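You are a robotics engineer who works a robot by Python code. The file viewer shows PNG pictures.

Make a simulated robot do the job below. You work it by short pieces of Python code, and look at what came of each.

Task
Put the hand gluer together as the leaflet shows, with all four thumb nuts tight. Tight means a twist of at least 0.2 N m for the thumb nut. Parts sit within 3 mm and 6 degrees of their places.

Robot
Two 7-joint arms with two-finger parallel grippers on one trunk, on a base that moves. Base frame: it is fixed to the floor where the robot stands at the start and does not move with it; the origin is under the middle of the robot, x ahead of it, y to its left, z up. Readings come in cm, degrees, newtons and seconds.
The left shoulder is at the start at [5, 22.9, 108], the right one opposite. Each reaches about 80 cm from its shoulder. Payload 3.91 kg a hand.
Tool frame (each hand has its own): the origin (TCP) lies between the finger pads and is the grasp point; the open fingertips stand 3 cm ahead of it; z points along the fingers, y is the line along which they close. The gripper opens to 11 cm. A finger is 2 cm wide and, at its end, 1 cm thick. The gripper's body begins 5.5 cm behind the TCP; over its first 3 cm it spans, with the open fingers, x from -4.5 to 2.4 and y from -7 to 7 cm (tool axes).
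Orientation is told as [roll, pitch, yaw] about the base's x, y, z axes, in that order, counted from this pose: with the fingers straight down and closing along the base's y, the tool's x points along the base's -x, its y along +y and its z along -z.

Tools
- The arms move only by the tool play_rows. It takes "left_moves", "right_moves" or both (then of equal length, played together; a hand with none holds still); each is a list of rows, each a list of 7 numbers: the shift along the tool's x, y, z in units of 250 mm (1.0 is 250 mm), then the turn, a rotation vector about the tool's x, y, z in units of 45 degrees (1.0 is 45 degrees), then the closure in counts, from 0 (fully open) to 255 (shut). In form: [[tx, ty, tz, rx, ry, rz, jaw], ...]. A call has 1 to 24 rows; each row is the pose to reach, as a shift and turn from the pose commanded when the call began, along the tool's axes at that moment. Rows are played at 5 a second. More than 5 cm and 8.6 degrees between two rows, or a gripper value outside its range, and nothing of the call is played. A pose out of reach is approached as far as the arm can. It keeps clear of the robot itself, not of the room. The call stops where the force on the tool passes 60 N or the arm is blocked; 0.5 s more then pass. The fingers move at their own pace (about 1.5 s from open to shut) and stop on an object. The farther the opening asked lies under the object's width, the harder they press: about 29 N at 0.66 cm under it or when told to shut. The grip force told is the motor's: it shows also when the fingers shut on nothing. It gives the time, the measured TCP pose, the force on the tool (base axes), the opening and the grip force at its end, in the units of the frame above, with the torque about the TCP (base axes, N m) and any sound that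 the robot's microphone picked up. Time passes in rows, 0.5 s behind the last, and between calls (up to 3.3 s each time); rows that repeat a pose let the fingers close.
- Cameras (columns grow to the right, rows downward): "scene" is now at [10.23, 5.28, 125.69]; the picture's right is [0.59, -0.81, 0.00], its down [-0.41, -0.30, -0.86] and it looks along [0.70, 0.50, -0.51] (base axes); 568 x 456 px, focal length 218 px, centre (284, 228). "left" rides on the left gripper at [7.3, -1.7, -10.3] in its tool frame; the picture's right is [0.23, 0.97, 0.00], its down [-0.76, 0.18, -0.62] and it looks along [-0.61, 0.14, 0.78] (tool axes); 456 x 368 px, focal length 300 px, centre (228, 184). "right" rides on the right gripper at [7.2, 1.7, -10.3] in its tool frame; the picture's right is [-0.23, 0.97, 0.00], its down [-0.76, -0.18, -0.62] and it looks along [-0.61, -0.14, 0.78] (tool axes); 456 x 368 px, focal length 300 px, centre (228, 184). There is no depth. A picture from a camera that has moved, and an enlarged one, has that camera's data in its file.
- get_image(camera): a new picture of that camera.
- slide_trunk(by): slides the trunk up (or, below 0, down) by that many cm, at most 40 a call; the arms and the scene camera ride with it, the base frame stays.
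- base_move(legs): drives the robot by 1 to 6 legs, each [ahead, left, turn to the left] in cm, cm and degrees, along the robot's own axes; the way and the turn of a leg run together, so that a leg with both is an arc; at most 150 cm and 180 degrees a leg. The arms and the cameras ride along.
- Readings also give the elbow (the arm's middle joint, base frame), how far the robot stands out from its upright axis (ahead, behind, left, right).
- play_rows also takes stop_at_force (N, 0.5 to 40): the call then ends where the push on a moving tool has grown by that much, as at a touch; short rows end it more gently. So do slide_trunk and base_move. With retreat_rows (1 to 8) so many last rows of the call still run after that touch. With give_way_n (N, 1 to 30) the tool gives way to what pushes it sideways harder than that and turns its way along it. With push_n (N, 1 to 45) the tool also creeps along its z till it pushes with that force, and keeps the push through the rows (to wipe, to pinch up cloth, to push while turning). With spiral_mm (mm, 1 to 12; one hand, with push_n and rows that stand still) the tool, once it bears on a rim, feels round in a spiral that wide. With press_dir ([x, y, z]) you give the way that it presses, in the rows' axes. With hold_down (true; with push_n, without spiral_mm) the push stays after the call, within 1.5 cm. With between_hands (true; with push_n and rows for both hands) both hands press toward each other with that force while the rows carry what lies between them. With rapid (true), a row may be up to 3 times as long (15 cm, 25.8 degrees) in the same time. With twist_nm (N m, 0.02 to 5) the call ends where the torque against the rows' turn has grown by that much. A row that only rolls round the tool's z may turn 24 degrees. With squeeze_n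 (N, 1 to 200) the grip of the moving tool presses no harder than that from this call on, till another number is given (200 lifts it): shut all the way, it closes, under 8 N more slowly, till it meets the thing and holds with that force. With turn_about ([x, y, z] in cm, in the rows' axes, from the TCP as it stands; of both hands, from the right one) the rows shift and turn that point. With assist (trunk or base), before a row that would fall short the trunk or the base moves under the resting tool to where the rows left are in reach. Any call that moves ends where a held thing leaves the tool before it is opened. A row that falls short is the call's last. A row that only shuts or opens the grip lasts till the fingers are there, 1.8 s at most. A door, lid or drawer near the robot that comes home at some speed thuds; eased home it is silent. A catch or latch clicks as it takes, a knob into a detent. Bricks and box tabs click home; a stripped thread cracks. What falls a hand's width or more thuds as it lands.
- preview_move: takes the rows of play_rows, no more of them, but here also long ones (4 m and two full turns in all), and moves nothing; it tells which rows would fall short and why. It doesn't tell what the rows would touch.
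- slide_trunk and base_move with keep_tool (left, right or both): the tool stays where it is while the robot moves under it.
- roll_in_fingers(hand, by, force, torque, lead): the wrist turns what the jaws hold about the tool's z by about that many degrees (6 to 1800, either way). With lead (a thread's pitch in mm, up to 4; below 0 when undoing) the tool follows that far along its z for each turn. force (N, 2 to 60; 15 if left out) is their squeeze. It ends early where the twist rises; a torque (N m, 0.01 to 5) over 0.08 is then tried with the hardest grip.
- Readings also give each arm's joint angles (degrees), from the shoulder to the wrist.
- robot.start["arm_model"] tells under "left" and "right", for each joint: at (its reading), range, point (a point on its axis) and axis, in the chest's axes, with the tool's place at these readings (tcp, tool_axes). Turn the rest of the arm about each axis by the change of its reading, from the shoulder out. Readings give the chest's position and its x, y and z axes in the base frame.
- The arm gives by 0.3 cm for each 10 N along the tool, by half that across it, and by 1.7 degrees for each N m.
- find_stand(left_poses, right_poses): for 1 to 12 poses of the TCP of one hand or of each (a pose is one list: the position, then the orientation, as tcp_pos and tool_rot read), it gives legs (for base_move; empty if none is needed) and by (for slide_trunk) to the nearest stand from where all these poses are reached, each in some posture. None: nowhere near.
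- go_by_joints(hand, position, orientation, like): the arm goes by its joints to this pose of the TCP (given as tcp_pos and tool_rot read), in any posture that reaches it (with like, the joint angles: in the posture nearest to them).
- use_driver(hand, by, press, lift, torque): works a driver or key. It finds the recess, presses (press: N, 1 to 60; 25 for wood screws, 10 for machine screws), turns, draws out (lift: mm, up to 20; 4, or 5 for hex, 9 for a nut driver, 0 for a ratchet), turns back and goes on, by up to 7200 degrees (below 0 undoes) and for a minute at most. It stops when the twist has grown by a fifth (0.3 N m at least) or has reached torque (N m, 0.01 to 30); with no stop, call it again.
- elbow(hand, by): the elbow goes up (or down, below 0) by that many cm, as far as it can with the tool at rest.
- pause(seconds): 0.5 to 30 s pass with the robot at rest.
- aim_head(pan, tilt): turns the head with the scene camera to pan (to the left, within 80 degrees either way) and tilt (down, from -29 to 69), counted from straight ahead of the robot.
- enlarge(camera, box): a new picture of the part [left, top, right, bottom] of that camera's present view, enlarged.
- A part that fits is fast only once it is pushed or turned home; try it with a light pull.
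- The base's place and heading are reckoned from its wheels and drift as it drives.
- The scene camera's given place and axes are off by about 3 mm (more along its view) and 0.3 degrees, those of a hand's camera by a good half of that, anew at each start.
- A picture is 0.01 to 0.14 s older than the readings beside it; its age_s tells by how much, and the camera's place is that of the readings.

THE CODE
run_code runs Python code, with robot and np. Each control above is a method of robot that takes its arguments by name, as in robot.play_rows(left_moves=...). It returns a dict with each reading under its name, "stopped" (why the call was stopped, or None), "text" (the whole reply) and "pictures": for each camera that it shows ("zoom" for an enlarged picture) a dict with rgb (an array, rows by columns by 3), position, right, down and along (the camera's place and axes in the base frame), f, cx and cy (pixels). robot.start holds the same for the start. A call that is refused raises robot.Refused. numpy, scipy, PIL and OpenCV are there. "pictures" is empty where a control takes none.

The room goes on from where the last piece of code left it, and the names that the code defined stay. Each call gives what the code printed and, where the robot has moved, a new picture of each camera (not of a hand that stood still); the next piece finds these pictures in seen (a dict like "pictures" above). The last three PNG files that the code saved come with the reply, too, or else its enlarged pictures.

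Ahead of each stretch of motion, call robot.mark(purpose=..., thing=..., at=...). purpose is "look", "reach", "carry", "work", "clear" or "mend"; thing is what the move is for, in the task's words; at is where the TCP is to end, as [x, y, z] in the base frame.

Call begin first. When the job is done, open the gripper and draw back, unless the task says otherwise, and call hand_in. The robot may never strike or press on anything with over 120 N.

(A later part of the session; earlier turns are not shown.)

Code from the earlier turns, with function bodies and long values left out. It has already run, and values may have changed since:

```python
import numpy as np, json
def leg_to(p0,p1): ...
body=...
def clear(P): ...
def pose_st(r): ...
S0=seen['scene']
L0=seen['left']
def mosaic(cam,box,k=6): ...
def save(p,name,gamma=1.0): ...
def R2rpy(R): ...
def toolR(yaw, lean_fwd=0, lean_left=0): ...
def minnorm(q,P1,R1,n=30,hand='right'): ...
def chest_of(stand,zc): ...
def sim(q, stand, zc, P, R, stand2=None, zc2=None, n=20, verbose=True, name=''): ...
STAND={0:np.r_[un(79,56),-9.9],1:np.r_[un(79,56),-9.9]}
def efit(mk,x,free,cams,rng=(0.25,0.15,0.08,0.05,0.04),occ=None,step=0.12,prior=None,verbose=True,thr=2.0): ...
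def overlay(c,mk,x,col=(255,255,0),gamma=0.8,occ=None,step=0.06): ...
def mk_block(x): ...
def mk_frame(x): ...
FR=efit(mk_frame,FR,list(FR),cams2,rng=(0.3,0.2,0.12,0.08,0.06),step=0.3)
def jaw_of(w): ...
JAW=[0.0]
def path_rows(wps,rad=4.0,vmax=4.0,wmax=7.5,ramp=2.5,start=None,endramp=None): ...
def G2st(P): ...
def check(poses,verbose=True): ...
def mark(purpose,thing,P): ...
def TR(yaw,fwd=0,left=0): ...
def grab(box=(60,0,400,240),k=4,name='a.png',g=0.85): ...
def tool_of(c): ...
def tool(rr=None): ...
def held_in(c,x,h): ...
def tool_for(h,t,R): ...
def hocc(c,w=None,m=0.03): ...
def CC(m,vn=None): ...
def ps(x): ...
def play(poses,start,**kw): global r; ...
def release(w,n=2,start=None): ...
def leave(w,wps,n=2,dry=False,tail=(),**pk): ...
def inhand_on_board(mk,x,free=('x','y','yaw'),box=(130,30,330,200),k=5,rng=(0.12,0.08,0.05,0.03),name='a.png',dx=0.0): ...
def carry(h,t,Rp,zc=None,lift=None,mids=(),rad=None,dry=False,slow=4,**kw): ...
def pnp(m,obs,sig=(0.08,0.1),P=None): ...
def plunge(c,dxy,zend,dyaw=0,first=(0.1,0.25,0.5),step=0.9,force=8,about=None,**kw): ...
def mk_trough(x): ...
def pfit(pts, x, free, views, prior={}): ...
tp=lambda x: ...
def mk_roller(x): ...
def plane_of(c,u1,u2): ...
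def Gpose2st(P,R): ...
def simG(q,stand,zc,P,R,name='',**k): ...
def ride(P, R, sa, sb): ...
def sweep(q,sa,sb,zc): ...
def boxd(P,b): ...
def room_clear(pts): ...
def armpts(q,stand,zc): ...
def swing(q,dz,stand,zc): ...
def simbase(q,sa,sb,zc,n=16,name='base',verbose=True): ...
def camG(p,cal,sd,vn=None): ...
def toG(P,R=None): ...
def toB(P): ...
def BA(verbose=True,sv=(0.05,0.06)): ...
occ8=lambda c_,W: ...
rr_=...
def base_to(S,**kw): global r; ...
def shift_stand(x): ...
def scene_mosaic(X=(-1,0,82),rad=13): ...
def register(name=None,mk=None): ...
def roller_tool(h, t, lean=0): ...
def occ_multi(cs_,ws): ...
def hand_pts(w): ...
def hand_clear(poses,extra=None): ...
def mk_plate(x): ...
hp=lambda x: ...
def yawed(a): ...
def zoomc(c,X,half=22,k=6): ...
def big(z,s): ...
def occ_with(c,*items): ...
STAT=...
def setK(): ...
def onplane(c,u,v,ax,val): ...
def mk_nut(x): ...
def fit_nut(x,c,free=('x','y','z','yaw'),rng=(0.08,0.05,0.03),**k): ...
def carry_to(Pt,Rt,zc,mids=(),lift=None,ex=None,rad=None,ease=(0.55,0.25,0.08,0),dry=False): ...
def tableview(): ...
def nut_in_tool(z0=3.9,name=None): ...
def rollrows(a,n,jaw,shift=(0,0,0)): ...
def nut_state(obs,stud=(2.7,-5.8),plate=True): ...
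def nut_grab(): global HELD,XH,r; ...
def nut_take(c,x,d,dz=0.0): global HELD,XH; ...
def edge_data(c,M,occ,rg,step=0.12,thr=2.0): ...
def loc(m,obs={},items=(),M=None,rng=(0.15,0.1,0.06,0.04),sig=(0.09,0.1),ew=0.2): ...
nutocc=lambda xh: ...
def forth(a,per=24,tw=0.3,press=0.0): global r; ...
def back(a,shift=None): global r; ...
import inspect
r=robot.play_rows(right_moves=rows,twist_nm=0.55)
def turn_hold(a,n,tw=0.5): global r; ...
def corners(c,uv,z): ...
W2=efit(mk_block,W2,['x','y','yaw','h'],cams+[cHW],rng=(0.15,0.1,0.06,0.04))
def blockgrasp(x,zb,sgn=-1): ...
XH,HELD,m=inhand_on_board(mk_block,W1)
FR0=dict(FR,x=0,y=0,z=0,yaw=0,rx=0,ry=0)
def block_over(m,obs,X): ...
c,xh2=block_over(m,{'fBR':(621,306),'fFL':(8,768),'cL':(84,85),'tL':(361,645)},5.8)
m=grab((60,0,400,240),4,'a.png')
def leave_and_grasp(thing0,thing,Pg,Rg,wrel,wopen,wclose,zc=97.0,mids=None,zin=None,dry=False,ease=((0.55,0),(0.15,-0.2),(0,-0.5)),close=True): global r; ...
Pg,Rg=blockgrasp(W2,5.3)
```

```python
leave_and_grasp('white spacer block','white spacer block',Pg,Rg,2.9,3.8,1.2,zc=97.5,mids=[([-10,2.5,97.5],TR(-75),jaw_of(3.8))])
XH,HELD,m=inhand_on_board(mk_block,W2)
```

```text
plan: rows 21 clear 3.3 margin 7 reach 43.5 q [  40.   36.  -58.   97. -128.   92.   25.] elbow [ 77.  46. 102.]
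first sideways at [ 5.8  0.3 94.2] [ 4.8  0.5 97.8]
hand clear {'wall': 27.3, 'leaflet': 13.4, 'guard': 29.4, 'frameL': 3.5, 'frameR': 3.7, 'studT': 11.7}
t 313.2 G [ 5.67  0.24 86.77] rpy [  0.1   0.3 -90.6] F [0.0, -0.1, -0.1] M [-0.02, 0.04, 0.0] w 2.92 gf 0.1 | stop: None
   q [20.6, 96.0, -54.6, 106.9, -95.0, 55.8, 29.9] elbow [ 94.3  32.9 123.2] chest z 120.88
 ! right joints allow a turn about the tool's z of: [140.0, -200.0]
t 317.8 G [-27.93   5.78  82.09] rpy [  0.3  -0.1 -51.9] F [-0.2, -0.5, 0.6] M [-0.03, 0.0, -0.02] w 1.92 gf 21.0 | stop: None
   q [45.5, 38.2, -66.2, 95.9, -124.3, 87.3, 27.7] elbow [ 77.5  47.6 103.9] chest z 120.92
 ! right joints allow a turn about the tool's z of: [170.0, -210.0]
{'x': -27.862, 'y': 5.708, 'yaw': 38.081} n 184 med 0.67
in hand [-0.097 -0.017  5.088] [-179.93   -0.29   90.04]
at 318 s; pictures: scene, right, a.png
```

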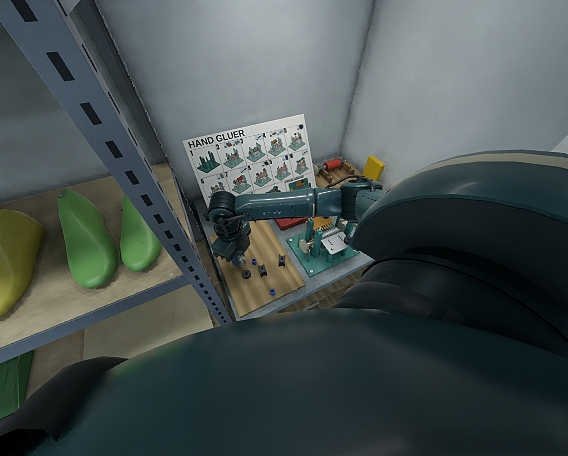

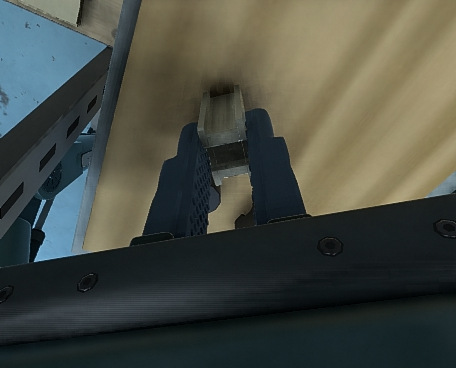

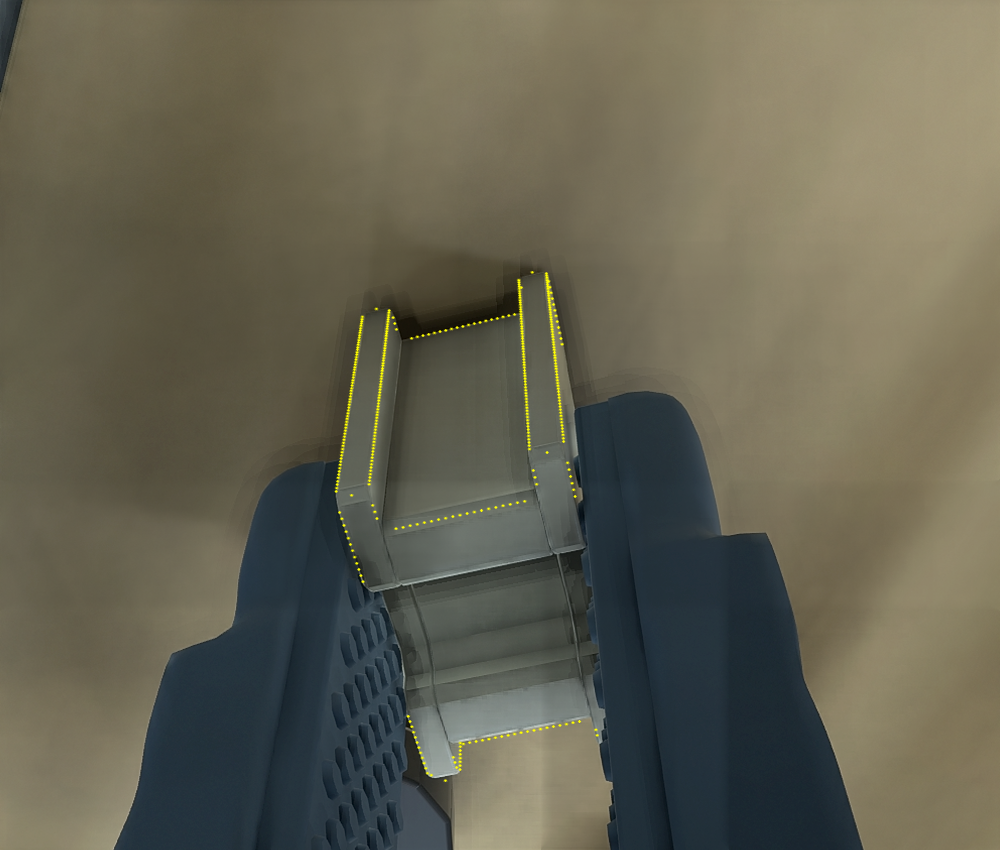

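```python
Pt,Rt=tool_for(HELD,[-5.8,0,90.25],np.eye(3)); Rt=TR(R2rpy(Rt)[2]); Pt=np.array([-5.8,0,90.25])-Rt@HELD[0]
mark('carry','white spacer block',Pt-[0,0,8.8])
carry_to(Pt,Rt,99.0,ex=[[0,0,5.2]])
m=grab((60,0,400,240),4,'a.png')
```

```text
plan: rows 16 clear 4.0 margin 8 reach 43.4 q [ 36.  88. -48. 123. -98.  80.  50.] elbow [ 94.  35. 120.]
hand clear {'wall': 37.9, 'leaflet': 13.6, 'guard': 38.1, 'frameL': 1.1, 'frameR': 9.9, 'studT': 12.7}
target [-5.78  0.1  95.34] [  0.   0. -90.]
t 321.1 G [-5.950e+00  2.000e-02  9.511e+01] rpy [ -0.1   0.1 -90. ] F [-0.5, 0.3, -1.4] M [0.03, 0.0, 0.0] w 1.94 gf 28.8 | stop: None
   q [45.6, 88.7, -59.0, 123.6, -98.3, 79.2, 49.9] elbow [ 93.9  34.7 120.1] chest z 120.98
 ! right joints allow a turn about the tool's z of: [120.0, -220.0]
at 321 s; pictures: scene, right, a.png
```

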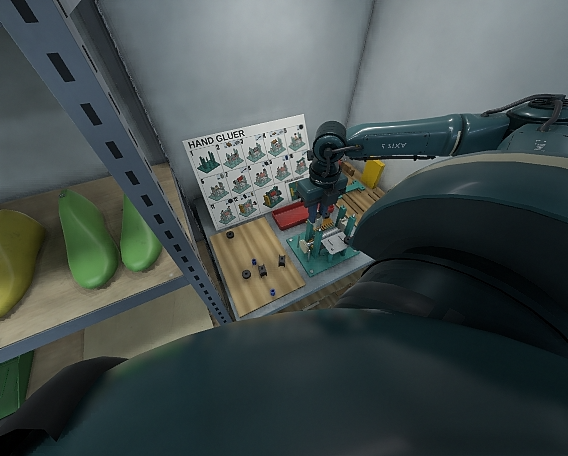

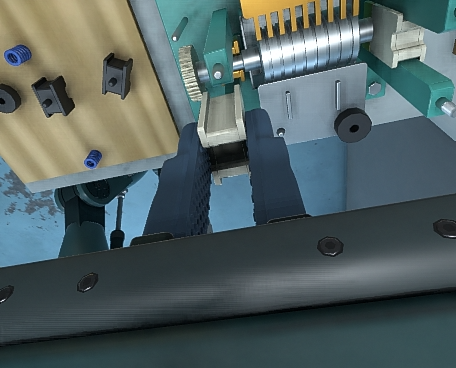

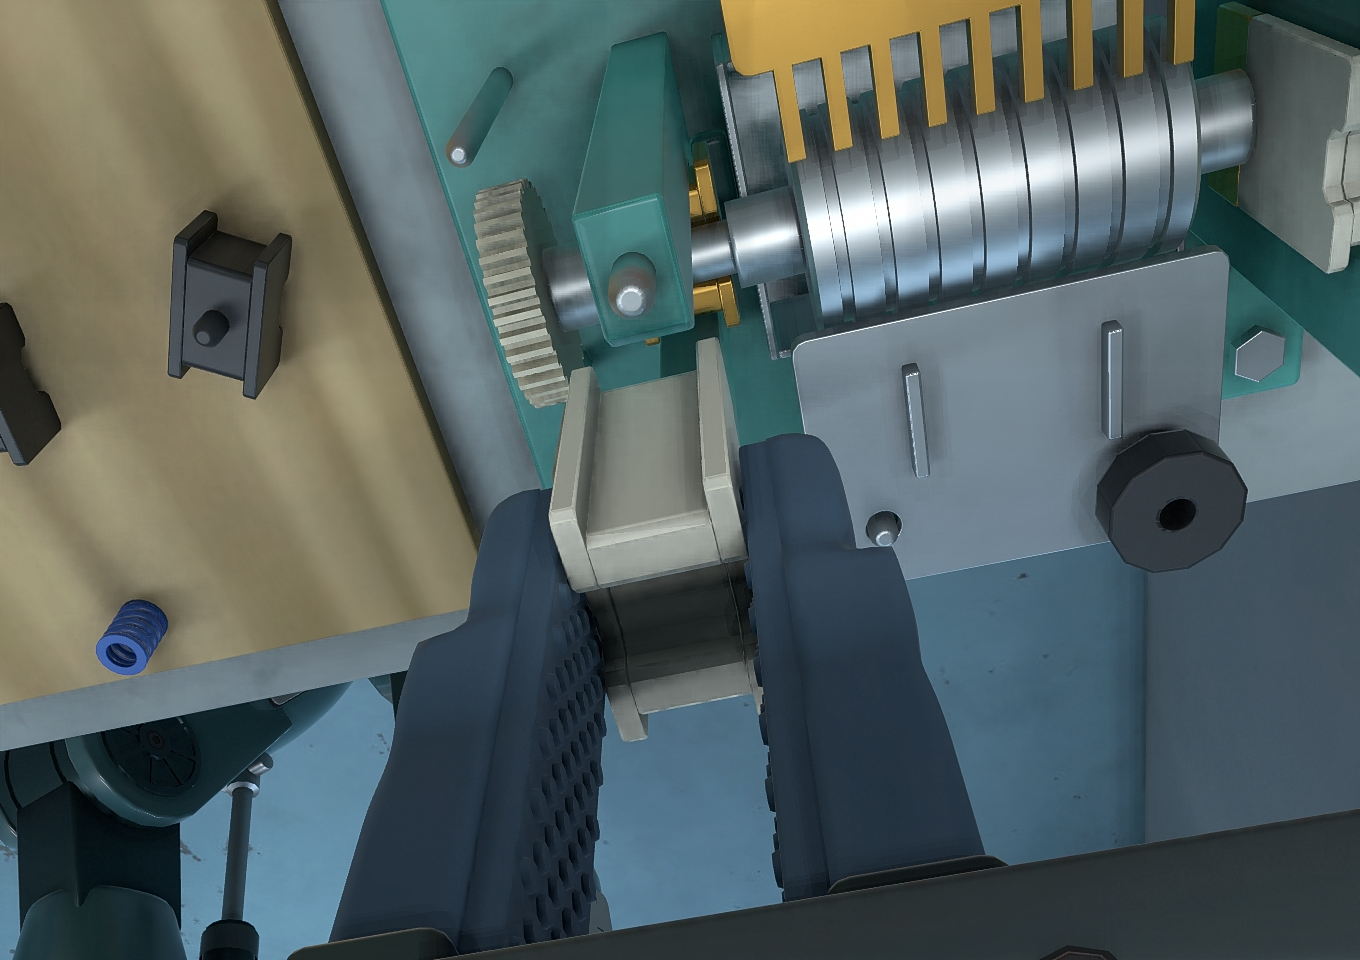

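```python
c,xh2=block_over(m,{'fBL':(629,299),'gB':(458,155),'tL':(883,536),'boltFR':(1261,357),'spr2':(122,653)},-5.8)
```

```text
loc [ 0.18  0.08 -0.08  0.03 -0.14 -0.16] edges 598 med 0.63 {'fBL': [1.2, 0.3], 'gB': [0.5, -1.3], 'tL': [1.7, 1.4], 'boltFR': [-0.9, -0.9], 'spr2': [0.4, 0.2]}
held {'x': -5.85, 'y': -0.11, 'z': 90.13, 'yaw': 0.03, 'rx': 0.22, 'ry': 0.59}
{'x': -5.816, 'y': -0.103, 'z': 90.226, 'yaw': 1.281} n 171 med 0.44
[-5.810e+00 -3.000e-02  9.522e+01] [ -0.3   0.1 -89.9]
at 321 s; pictures: a.png
```

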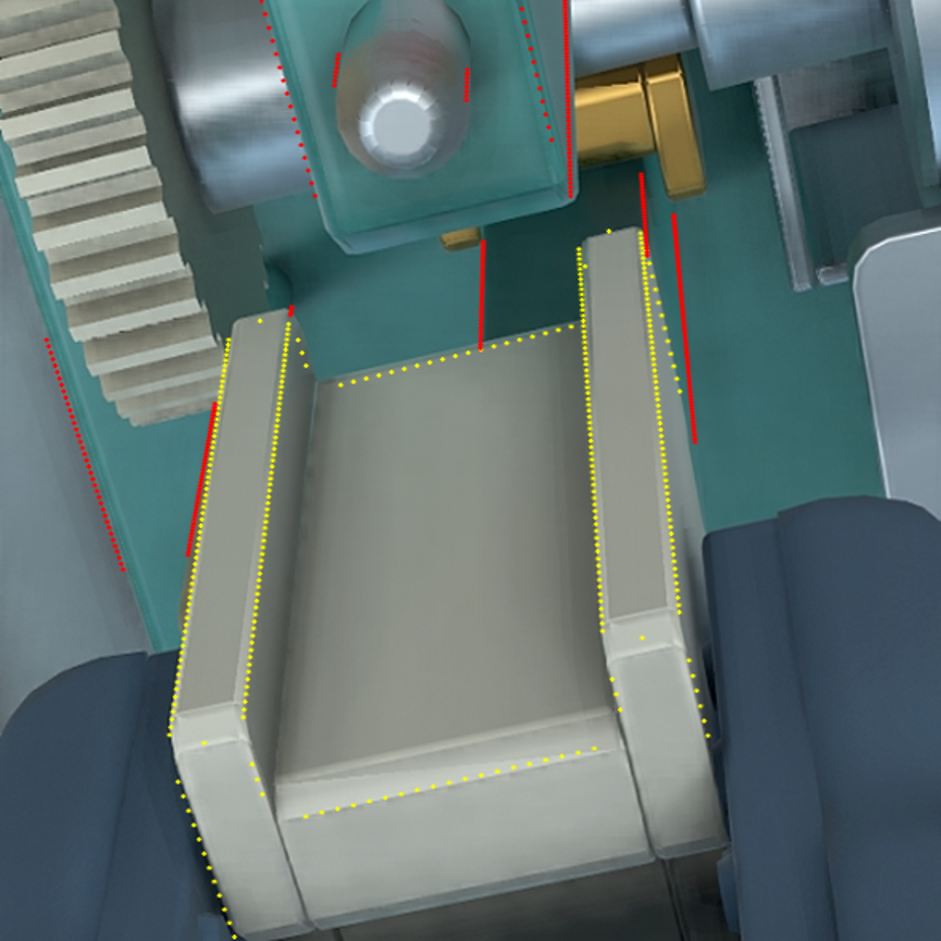

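```python
plunge(c,(-5.8-xh2['x']+0.01,-xh2['y']*0.8),86.55,dyaw=-0.5,first=(0.1,0.25,0.5),force=7)
m=grab((60,0,400,240),3,'a.png')
```

```text
plan: rows 13 clear 4.0 margin 21 reach 35.2 q [  38.   83.  -66.  117. -108.   69.   51.] elbow [ 93.  37. 117.]
t 325.4 G [-5.7   0.09 86.47] rpy [ -0.1   0.1 -90.7] F [-0.2, 1.0, 0.8] M [0.0, 0.0, -0.01] w 1.94 gf 28.6 | stop: None
   q [37.4, 82.7, -65.0, 117.0, -108.6, 68.6, 51.6] elbow [ 93.   36.4 116.9] chest z 120.99
 ! right joints allow a turn about the tool's z of: [120.0, -220.0]
at 325 s; pictures: scene, right, a.png
```

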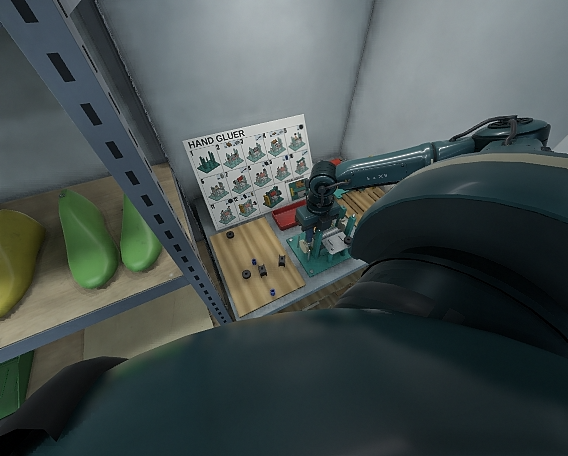

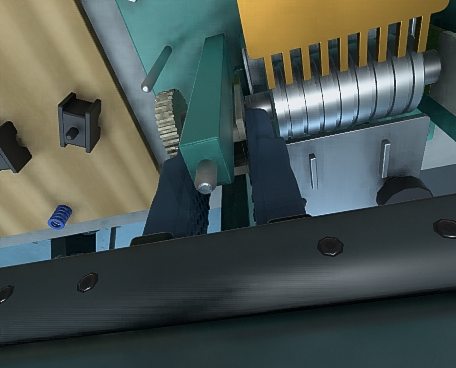

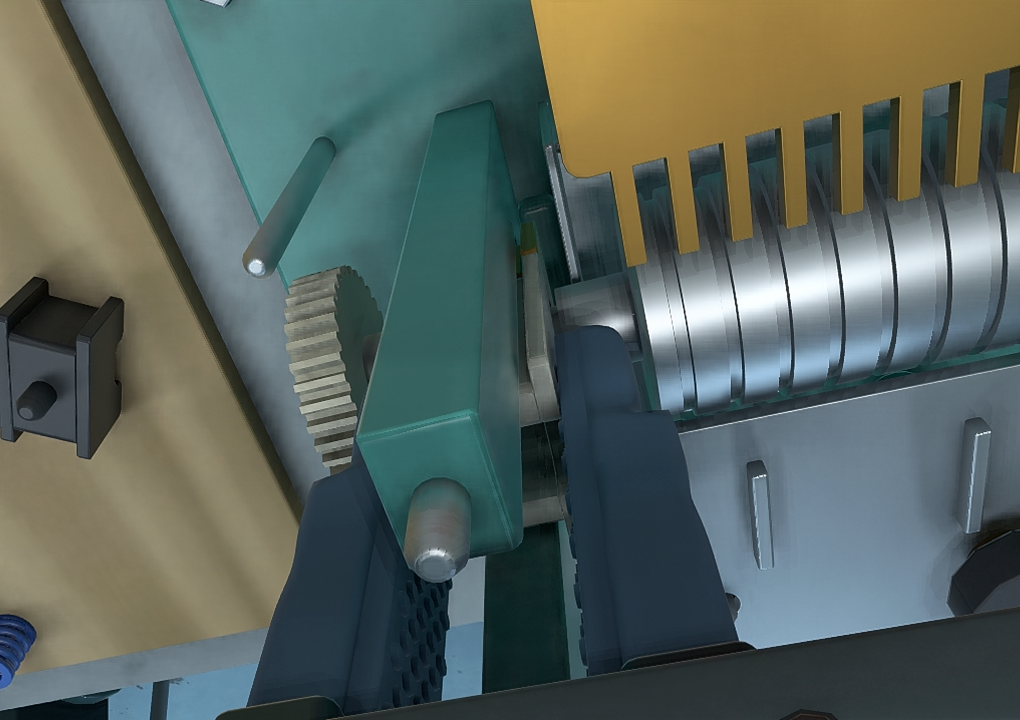

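```python
import linecache
def src(f):
    fn=f.__code__.co_filename; L=linecache.getlines(fn)
    if not L: return f.__name__+' '+str(inspect.signature(f))+' NO SRC '+fn
    i=f.__code__.co_firstlineno-1; out=[L[i]]
    for l in L[i+1:]:
        if l.strip() and not l.startswith((' ','\t')): break
        out.append(l)
    return ''.join(out)
for f in (simG,ride,sweep,simbase,swing,base_to,register,roller_tool,room_clear,armpts,mk_roller,Gpose2st,G2st,shift_stand,leg_to,pose_st,chest_of,minnorm,hand_pts,clear,scene_mosaic,toolR):
    print(src(f))
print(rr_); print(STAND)
```

```text
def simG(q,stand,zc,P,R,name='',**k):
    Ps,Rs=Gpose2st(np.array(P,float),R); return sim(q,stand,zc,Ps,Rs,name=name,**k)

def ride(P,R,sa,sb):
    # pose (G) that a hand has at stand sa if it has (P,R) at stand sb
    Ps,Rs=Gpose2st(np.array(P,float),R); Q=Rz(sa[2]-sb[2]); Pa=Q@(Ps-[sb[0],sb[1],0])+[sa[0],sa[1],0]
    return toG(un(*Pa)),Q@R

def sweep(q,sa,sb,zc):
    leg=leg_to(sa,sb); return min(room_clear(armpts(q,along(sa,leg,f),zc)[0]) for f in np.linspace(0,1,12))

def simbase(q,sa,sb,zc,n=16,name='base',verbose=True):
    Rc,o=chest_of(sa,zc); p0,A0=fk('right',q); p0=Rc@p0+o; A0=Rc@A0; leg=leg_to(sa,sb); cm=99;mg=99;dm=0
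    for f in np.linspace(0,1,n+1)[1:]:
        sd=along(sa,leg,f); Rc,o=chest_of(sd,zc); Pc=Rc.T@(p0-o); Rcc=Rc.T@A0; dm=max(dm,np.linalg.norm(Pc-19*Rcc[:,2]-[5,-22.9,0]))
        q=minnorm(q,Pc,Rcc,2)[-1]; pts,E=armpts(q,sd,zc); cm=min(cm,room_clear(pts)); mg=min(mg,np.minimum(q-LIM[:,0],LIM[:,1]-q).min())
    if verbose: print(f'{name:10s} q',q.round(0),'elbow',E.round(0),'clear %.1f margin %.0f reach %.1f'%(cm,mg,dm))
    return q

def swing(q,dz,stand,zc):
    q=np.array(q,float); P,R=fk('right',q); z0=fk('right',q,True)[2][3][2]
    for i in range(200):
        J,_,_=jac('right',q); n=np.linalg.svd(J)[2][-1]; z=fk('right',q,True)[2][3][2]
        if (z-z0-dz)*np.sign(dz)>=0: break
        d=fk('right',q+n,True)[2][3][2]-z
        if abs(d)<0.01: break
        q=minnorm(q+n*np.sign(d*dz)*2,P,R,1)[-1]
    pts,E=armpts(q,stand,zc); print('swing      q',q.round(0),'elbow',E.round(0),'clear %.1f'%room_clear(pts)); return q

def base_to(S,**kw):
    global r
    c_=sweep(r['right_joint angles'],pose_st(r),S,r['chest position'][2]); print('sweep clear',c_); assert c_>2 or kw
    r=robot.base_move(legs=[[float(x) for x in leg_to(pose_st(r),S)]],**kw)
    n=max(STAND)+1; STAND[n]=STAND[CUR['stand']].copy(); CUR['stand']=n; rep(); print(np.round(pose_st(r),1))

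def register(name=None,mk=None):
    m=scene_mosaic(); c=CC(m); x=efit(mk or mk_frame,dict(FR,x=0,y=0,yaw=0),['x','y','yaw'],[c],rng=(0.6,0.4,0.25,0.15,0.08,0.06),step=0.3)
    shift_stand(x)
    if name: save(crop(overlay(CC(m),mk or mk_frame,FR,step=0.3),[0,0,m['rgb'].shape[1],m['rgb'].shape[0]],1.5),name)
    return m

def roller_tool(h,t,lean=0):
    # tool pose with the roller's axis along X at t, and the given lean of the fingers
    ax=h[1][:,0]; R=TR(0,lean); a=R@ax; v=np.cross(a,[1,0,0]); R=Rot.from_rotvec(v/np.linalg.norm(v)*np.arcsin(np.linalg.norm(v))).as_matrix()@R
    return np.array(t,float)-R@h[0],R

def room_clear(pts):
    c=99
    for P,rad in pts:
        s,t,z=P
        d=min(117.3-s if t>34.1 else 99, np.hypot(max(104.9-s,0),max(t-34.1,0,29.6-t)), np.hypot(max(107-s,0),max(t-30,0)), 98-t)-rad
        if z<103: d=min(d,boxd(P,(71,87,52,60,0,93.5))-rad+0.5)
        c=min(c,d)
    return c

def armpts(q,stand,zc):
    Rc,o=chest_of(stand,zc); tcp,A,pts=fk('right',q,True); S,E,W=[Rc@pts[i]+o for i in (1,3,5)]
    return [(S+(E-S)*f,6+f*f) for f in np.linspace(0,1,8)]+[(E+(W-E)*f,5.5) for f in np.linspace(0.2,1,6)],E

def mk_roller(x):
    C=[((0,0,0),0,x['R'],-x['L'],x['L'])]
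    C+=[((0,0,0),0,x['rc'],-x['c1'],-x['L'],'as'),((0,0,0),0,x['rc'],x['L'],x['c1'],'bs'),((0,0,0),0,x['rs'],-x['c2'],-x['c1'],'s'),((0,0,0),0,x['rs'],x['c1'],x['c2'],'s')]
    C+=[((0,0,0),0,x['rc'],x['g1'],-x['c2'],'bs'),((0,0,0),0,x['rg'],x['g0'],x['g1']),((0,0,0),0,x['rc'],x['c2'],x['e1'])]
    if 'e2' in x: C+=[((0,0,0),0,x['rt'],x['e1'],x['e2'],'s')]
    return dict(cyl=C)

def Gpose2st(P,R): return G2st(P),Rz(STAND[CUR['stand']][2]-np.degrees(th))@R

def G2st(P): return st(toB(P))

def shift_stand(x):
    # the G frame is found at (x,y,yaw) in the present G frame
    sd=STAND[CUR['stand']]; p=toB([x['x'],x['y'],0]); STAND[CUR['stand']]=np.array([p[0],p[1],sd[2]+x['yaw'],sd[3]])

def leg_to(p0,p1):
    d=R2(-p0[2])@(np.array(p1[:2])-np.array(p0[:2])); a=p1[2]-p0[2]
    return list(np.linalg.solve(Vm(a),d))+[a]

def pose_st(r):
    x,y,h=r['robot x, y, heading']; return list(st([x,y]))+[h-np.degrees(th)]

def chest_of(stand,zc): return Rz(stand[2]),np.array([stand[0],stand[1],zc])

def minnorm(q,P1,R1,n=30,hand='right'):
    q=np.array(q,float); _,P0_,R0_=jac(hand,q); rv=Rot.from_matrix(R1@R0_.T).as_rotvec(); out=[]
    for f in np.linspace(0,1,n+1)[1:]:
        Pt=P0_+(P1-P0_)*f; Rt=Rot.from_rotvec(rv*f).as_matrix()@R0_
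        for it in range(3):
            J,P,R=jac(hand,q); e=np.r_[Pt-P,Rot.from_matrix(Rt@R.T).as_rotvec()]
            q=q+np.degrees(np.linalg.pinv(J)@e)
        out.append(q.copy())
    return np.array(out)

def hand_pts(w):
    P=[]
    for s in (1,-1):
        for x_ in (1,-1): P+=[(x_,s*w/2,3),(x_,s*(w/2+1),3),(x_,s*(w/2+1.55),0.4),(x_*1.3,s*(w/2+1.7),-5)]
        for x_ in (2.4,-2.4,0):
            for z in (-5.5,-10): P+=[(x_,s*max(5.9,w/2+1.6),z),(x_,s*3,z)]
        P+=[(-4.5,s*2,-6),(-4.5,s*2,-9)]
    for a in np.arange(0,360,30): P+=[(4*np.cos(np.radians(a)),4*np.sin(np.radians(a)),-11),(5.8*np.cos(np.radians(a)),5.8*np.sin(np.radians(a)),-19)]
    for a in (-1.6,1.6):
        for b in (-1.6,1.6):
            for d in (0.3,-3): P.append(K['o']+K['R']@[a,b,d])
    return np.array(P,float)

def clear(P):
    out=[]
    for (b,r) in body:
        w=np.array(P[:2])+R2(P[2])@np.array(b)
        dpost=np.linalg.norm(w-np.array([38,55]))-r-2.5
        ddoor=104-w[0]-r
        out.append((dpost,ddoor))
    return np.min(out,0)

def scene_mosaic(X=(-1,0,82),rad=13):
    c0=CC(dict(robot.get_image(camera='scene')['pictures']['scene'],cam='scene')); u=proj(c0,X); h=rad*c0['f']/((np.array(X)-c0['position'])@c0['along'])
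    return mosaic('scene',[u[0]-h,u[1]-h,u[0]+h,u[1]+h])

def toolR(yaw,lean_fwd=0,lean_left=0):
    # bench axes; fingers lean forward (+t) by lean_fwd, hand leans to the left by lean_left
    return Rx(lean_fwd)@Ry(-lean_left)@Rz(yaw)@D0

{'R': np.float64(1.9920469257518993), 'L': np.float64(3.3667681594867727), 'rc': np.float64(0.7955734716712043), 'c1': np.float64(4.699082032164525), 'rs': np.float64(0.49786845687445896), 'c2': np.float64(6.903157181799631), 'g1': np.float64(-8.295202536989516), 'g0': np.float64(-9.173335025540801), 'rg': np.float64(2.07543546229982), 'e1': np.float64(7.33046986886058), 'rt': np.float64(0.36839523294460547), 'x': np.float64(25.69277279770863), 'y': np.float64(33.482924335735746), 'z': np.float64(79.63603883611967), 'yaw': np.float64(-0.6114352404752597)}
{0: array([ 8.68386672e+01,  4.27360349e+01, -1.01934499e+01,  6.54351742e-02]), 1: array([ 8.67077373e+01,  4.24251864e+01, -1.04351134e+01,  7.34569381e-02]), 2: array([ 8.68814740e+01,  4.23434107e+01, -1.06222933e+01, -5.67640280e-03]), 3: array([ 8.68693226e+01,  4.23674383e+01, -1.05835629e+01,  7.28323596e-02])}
at 325 s; pictures: none, as the robot has not moved
```

```python
print(body, pose_st(r))
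ax=np.array([rr_['x'],rr_['y'],rr_['z']]); print(G2st(ax))
def wrist_d(P,R,sd,zc):
    Ps,Rs=Gpose2st(np.array(P,float),R); Rc,o=chest_of(sd,zc); return np.linalg.norm(Rc.T@(Ps-19*Rs[:,2]-o)-[5,-22.9,0])
for s_ in (57,60,63,66):
  for h_ in (103,110,118):
    print(s_,h_,np.round(clear([s_,15.4,h_]),1),[ '%d/%d:%.1f'%(f,l,wrist_d(ax-2.42*TR(0,f,l)[:,2],TR(0,f,l),[s_,15.4,h_],120.8)) for f,l in ((20,0),(30,0),(25,10),(30,10),(30,15))])
ZR=mosaic('scene',[305,140,400,210],8); save(ZR,'a.png',0.8)
```

```text
[((7.8, 50.25), 7.5), ((31.2, 35.85), 5), ((31.2, 42), 3), ((31.2, 29), 3), ((24, 34), 4), ((20, 43), 6), ((41.5, 3.6), 8), ((32.6, -21.7), 7.5), ((0, 0), 30)] [np.float64(43.024812176956296), np.float64(15.690699064657156), np.float64(103.3)]
[105.47184256  88.56400617  79.7088712 ]
57 103 [-4.3 17. ] ['20/0:65.5', '30/0:63.1', '25/10:63.1', '30/10:62.0', '30/15:61.7']
57 110 [-8.2 17. ] ['20/0:64.0', '30/0:61.7', '25/10:61.5', '30/10:60.4', '30/15:60.0']
57 118 [-4.6 17. ] ['20/0:62.7', '30/0:60.5', '25/10:60.1', '30/10:59.1', '30/15:58.6']
60 103 [-1.3 14. ] ['20/0:64.3', '30/0:61.9', '25/10:62.0', '30/10:60.9', '30/15:60.7']
60 110 [-5.7 14. ] ['20/0:62.7', '30/0:60.4', '25/10:60.3', '30/10:59.2', '30/15:58.9']
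60 118 [-5.8 14. ] ['20/0:61.3', '30/0:59.1', '25/10:58.8', '30/10:57.8', '30/15:57.4']
63 103 [ 1.7 11. ] ['20/0:63.2', '30/0:60.8', '25/10:61.1', '30/10:60.0', '30/15:59.8']
63 110 [-2.9 11. ] ['20/0:61.5', '30/0:59.2', '25/10:59.3', '30/10:58.2', '30/15:58.0']
63 118 [-5.3 11. ] ['20/0:60.0', '30/0:57.8', '25/10:57.7', '30/10:56.6', '30/15:56.3']
66 103 [4.7 8. ] ['20/0:62.3', '30/0:59.9', '25/10:60.3', '30/10:59.2', '30/15:59.1']
66 110 [0.1 8. ] ['20/0:60.5', '30/0:58.1', '25/10:58.4', '30/10:57.3', '30/15:57.2']
66 118 [-3.4  8. ] ['20/0:58.9', '30/0:56.6', '25/10:56.7', '30/10:55.6', '30/15:55.4']
at 325 s; pictures: a.png
```

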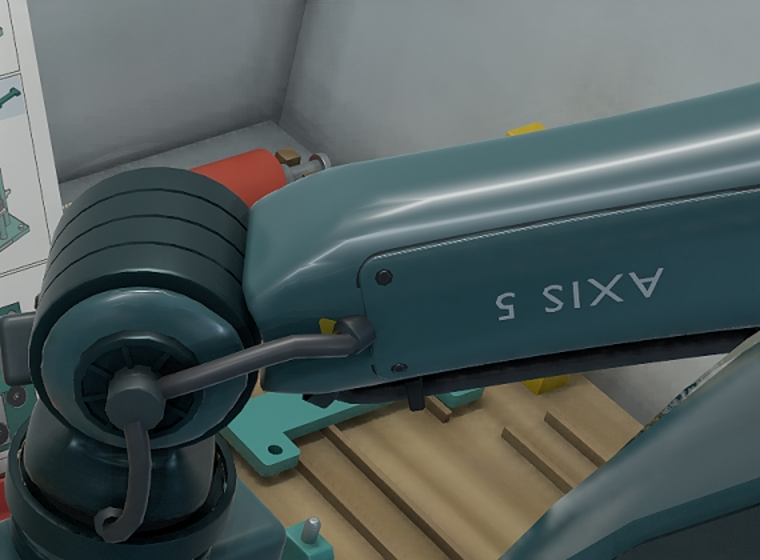

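```python
print(src(sim))
def trip(RS,lean,pre,ret,preLean=14,left=0,zc=120.9,dz=0,back=None):
    q=np.array(r['right_joint angles']); sa=pose_st(r); LB=back or [43,15.4,103]
    P0,R0_=tool(); q=simG(q,sa,zc,np.r_[P0[:2],98],R0_,'lift')
    Pp,Rp=ride(pre,TR(0,preLean,left),sa,RS); print('pre-pose',Pp.round(1),R2rpy(Rp).round(0))
    q=simG(q,sa,zc,Pp,Rp,'pre'); 
    if dz: q=swing(q,dz,sa,zc)
    print('sweep %.1f'%sweep(q,sa,RS,zc))
    Rg=TR(0,lean,left); Pg=ax-2.42*Rg[:,2]
    q=simG(q,RS,zc,Pg-7*Rg[:,2],Rg,'hover'); q=simG(q,RS,zc,Pg,Rg,'grasp'); q=simG(q,RS,zc,Pg+[0,0,4],Rg,'lift')
    q=simG(q,RS,zc,ret,TR(0,preLean,left),'retract'); print('sweep %.1f'%sweep(q,RS,LB,zc))
    Pp,Rp=ride(ret,TR(0,preLean,left),LB,RS); print('after ride',Pp.round(1),R2rpy(Rp).round(0))
    q=simG(q,LB,zc,[0,0,97],TR(0,10),'over'); q=simG(q,LB,zc,[0,0,88],TR(0,10),'seat')
trip([64,15.4,111],28,[25,27,95],[25,27,95])
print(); trip([64,15.4,116],25,[25,27,95],[25,27,95])
```

```text
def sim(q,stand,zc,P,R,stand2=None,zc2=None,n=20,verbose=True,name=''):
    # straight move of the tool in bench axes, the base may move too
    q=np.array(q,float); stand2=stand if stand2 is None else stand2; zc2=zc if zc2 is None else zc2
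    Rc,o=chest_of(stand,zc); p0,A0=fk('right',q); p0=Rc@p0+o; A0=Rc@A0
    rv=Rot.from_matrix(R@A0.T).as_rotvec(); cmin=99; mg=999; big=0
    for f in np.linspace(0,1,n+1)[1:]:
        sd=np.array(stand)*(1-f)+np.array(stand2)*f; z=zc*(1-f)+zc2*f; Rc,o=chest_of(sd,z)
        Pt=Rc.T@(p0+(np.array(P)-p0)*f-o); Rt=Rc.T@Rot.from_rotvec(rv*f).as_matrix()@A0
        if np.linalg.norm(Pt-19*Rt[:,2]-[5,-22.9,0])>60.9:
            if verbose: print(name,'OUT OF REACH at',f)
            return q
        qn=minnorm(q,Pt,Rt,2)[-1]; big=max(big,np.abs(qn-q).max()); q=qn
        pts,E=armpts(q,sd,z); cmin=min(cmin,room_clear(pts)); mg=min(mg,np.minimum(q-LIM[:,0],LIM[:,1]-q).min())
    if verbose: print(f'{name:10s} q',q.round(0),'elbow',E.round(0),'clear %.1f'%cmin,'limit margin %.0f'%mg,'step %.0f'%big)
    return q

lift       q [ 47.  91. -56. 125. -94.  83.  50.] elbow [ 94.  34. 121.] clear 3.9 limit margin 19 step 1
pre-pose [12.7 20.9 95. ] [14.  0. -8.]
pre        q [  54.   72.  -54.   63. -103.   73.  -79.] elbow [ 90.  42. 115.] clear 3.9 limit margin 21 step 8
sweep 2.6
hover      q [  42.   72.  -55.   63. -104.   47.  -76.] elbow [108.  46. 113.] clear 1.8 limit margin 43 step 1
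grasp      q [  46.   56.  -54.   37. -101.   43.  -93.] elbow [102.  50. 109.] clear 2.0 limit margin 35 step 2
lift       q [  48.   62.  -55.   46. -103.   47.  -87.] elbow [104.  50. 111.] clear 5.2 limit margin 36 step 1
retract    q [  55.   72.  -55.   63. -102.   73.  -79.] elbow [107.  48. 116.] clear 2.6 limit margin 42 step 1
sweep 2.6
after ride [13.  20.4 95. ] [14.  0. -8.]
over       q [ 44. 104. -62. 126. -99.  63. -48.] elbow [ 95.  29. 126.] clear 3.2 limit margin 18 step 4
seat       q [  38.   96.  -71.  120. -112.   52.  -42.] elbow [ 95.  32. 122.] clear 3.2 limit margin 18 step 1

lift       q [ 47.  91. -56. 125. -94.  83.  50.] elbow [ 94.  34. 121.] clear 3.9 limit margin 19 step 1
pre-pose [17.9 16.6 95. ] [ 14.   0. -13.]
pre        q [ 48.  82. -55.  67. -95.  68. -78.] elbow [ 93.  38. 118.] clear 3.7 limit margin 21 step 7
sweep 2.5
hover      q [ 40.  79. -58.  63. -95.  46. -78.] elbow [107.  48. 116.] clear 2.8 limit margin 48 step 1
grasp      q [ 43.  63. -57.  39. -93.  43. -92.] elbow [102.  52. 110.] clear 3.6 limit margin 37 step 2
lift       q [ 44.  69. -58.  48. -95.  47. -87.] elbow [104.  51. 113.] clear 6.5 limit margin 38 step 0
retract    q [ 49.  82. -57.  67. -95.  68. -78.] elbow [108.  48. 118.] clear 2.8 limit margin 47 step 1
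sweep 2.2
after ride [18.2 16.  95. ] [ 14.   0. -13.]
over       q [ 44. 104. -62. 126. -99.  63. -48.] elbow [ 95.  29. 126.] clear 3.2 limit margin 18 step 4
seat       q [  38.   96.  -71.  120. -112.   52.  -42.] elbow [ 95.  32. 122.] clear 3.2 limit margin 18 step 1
at 325 s; pictures: none, as the robot has not moved
```

```python
print([l for l in robot.start['text'].split('\n') if 'stands' in l])
Lp=robot.get_image(camera='left')['pictures']['left']; save(big(Lp,2),'a.png',0.7)
save(big(L0,2),'b.png',0.7); save(big(S0,2),'c.png',0.7)
```

```text
['stands out: [46.0, 29.5, 57.3, 29.5]']
at 325 s; pictures: a.png, b.png, c.png
```

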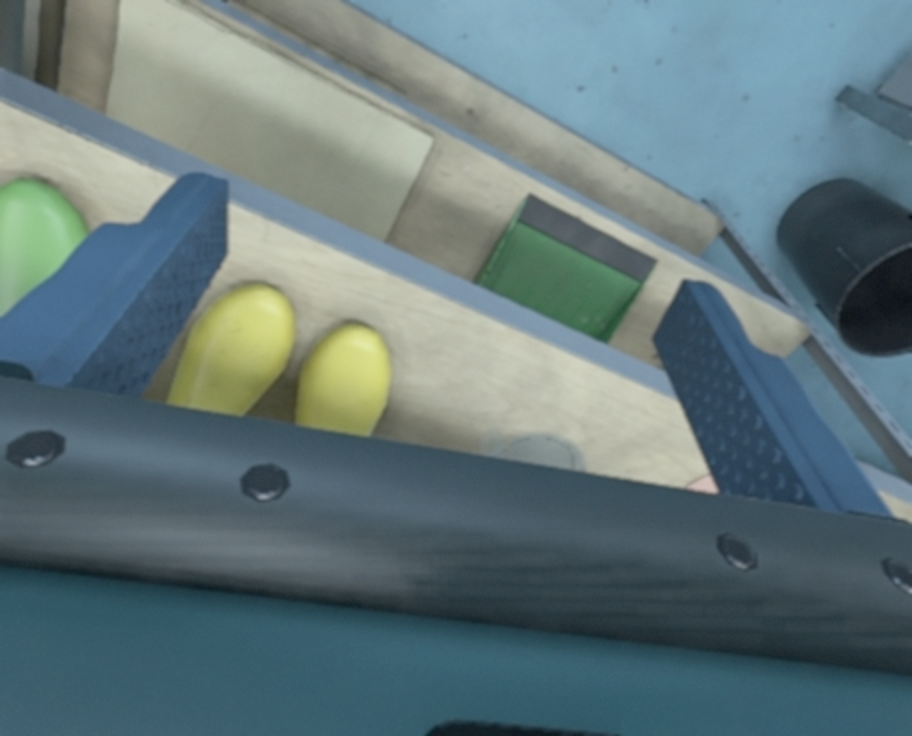

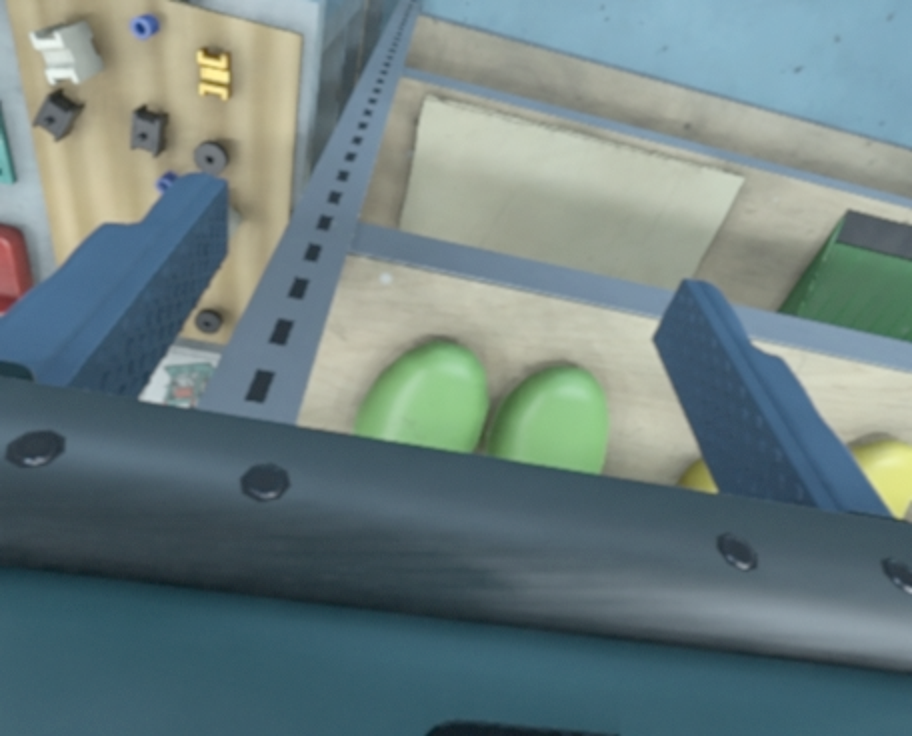

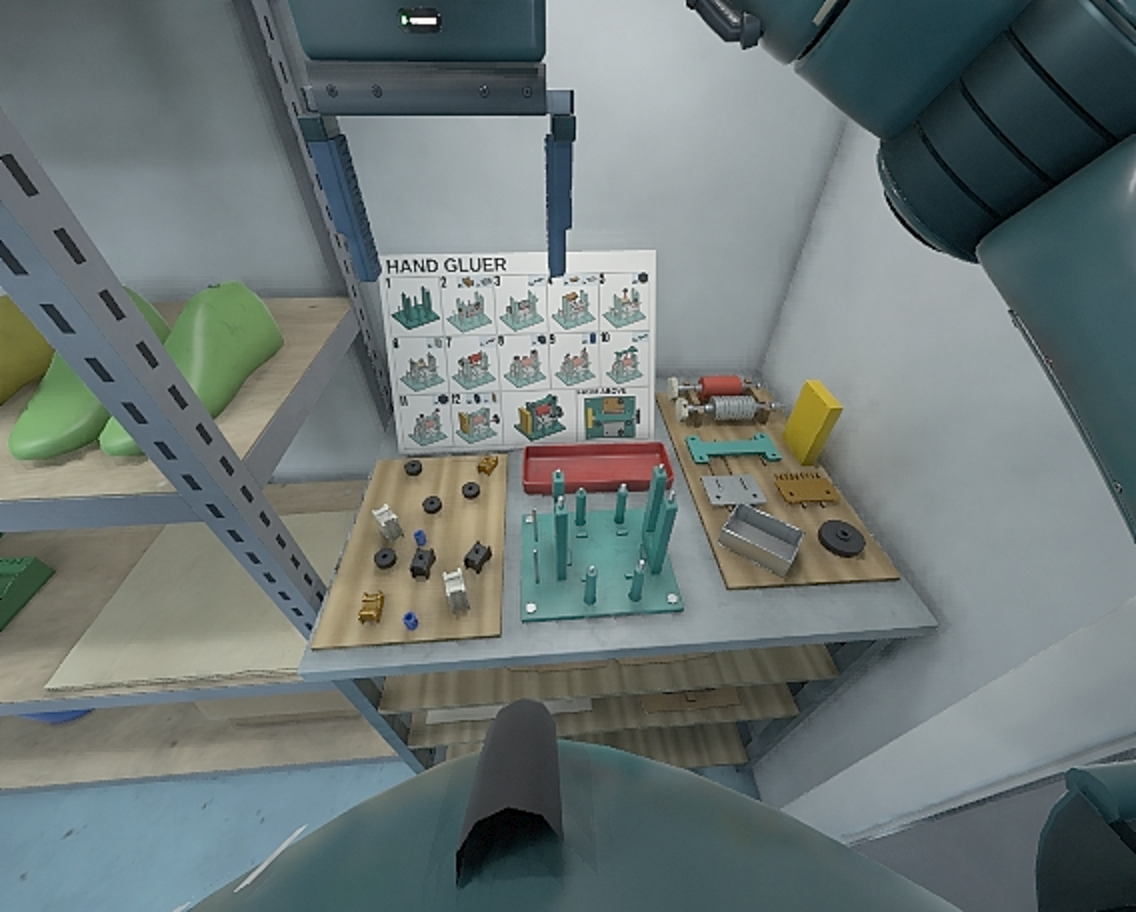

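```python
RS=[63,15.4,116]; sa=pose_st(r)
trip(RS,26,[25,28,94.5],[25,28,94.5],preLean=16)
Pp,Rp=ride([25,28,94.5],TR(0,16),sa,RS)
pre,start=release(2.7,1); P0,R0_=start; J0=JAW[0]; JAW[0]=jaw_of(2.7)
poses,_=path_rows([(np.r_[P0[:2],99],R0_),([5,8,99],TR(-55,7),jaw_of(4.2)),(Pp,Rp,jaw_of(5.2))],rad=[3,8,1],start=start)
JAW[0]=J0
check(pre+poses); k=next(i for i,p in enumerate(poses) if np.linalg.norm(p[0][:2]-P0[:2])>0.25); print(poses[k-1][0],poses[k][0]); hand_clear(poses[k:])
```

```text
lift       q [ 47.  91. -56. 125. -94.  83.  50.] elbow [ 94.  34. 121.] clear 3.9 limit margin 19 step 1
pre-pose [19.1 17.3 94.5] [ 16.   0. -13.]
pre        q [ 48.  81. -55.  64. -95.  65. -81.] elbow [ 92.  38. 117.] clear 3.7 limit margin 21 step 8
sweep 3.1
hover      q [ 39.  80. -59.  62. -93.  43. -80.] elbow [106.  48. 116.] clear 3.9 limit margin 51 step 1
grasp      q [ 42.  64. -57.  38. -91.  42. -95.] elbow [101.  52. 110.] clear 4.2 limit margin 36 step 2
lift       q [ 44.  70. -58.  47. -93.  45. -89.] elbow [103.  51. 113.] clear 6.6 limit margin 37 step 1
retract    q [ 49.  81. -57.  64. -95.  65. -81.] elbow [106.  48. 118.] clear 4.0 limit margin 46 step 1
sweep 2.9
after ride [19.4 16.8 94.5] [ 16.   0. -13.]
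over       q [ 44. 104. -62. 126. -99.  63. -48.] elbow [ 95.  29. 126.] clear 3.2 limit margin 18 step 4
seat       q [  37.   96.  -70.  120. -112.   52.  -42.] elbow [ 94.  32. 122.] clear 3.2 limit margin 18 step 1
plan: rows 16 clear 3.5 margin 21 reach 54.0 q [ 49.  80. -55.  63. -96.  66. -81.] elbow [ 92.  38. 117.]
[-5.69553773e+00  8.62702637e-02  9.40221106e+01] [-5.20985912  0.44562847 98.08842048]
hand clear {'wall': 14.3, 'leaflet': 13.9, 'guard': 13.2, 'frameL': 4.0, 'frameR': 5.1, 'studT': 13.1}
at 325 s; pictures: none, as the robot has not moved
```

```python
mark('clear','white spacer block',P0); play(pre,start)
Rg=TR(0,26); Pg=ax-2.42*Rg[:,2]
mark('reach','red roller',Pg); play(poses,start)
base_to(RS)
m=grab((20,0,436,230),3,'a.png'); print(tool())
```

```text
t 325.9 G [-5.690e+00  7.000e-02  8.646e+01] rpy [ -0.1   0.1 -90.7] F [-0.4, 0.3, -0.3] M [0.02, 0.06, -0.03] w 2.7 gf 0.0 | stop: None
   q [37.4, 82.7, -65.0, 117.0, -108.6, 68.6, 51.6] elbow [ 93.   36.4 116.9] chest z 120.98
 ! right joints allow a turn about the tool's z of: [120.0, -220.0]
t 329.9 G [18.96 17.29 94.59] rpy [ 15.9  -0.1 -12.9] F [0.6, -0.6, -0.3] M [0.01, 0.03, -0.03] w 5.72 gf 0.1 | stop: None
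   q [45.8, 80.0, -51.6, 64.1, -96.9, 66.5, -79.9] elbow [ 92.5  38.2 117.2] chest z 120.98
 ! right joints allow a turn about the tool's z of: [250.0, -90.0]
sweep clear 3.4766811756244937
t 332.4 G [24.92 27.97 94.6 ] rpy [15.8 -0.1 -0.1] F [-0.5, 0.4, 0.1] M [-0.03, 0.0, 0.0] w 5.13 gf 0.0 | stop: None
   q [45.9, 79.9, -51.6, 64.1, -96.9, 66.5, -79.9] elbow [106.4  48.2 117.2] chest z 121.09
[ 63.4  14.9 115.7]
(array([24.91762215, 27.96794103, 94.60110786]), array([[-0.99999621,  0.0020701 ,  0.00181422],
       [ 0.00248665,  0.96203414,  0.2729178 ],
       [-0.00118037,  0.27292128, -0.96203564]]))
at 332 s; pictures: scene, right, left, a.png
```

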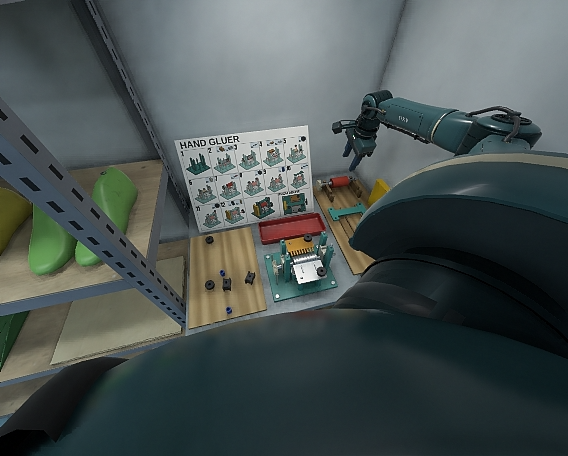

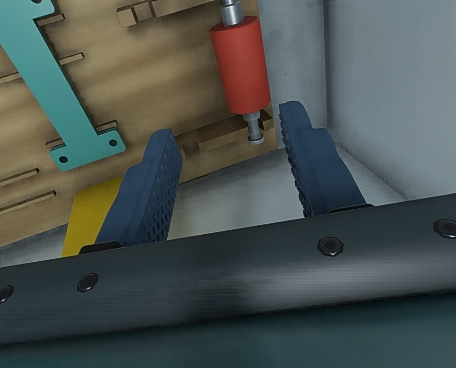

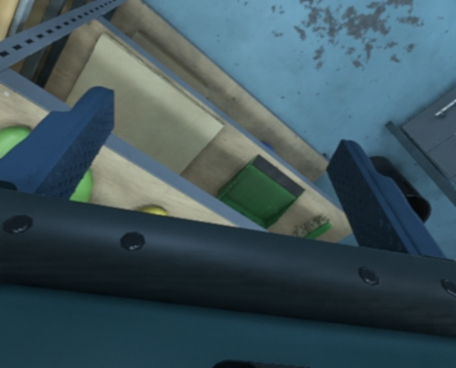

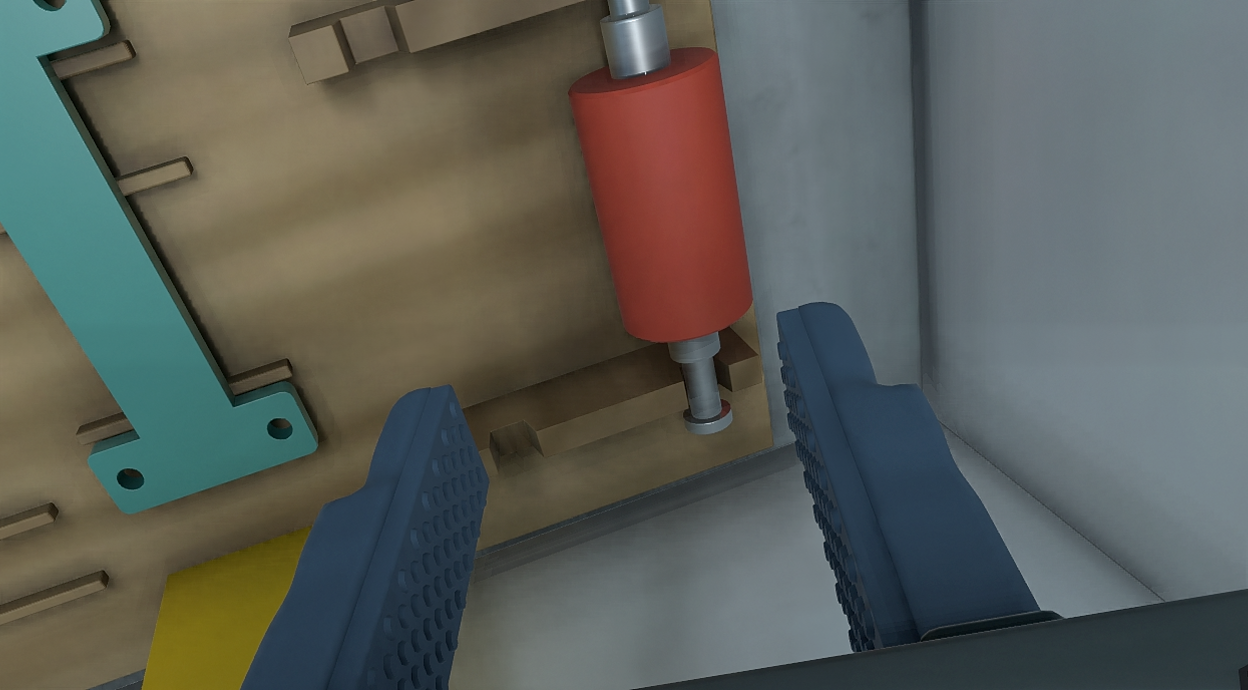

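```python
mreg=register('b.png')
MSR=mosaic('scene',[305,165,400,265],8); cSR=CC(MSR); H15=m; c15=pnp(m,{'brBR':(280,428),'brFR':(130,478)})
x=efit(mk_roller,rr_,['x','y','yaw'],[c15],rng=(0.4,0.25,0.15,0.08),occ=hocc(c15))
x2=efit(mk_roller,rr_,['x','y','yaw'],[cSR],rng=(0.4,0.25,0.15,0.08))
x3=efit(mk_roller,x,['x','y','z','yaw'],[cSR,c15],rng=(0.15,0.08))
save(overlay(c15,mk_roller,x),'a.png'); save(overlay(cSR,mk_roller,x2,step=0.2),'c.png'); print(tool(), tool_of(c15)[0])
```

```text
{'x': 0.21, 'y': 0.013, 'yaw': -0.3} n 866 med 0.48
pnp [-0.02 -0.01  0.02  0.01 -0.   -0.  ] {'brBR': [-0.7, -0.1], 'brFR': [0.5, 0.0]}
{'x': 25.627, 'y': 33.384, 'yaw': -0.474} n 542 med 0.32
{'x': 25.604, 'y': 33.461, 'yaw': -0.533} n 842 med 0.43
{'x': 25.561, 'y': 33.363, 'z': 79.721, 'yaw': -0.515} n 1382 med 0.46
(array([24.56060551, 28.08389473, 94.60110786]), array([[-9.99995505e-01, -2.97368582e-03,  3.83338999e-04],
       [-2.75617039e-03,  9.62031773e-01,  2.72923563e-01],
       [-1.18037323e-03,  2.72921280e-01, -9.62035645e-01]])) [24.55249083 28.07157156 94.57392293]
at 332 s; pictures: b.png, a.png, c.png
```

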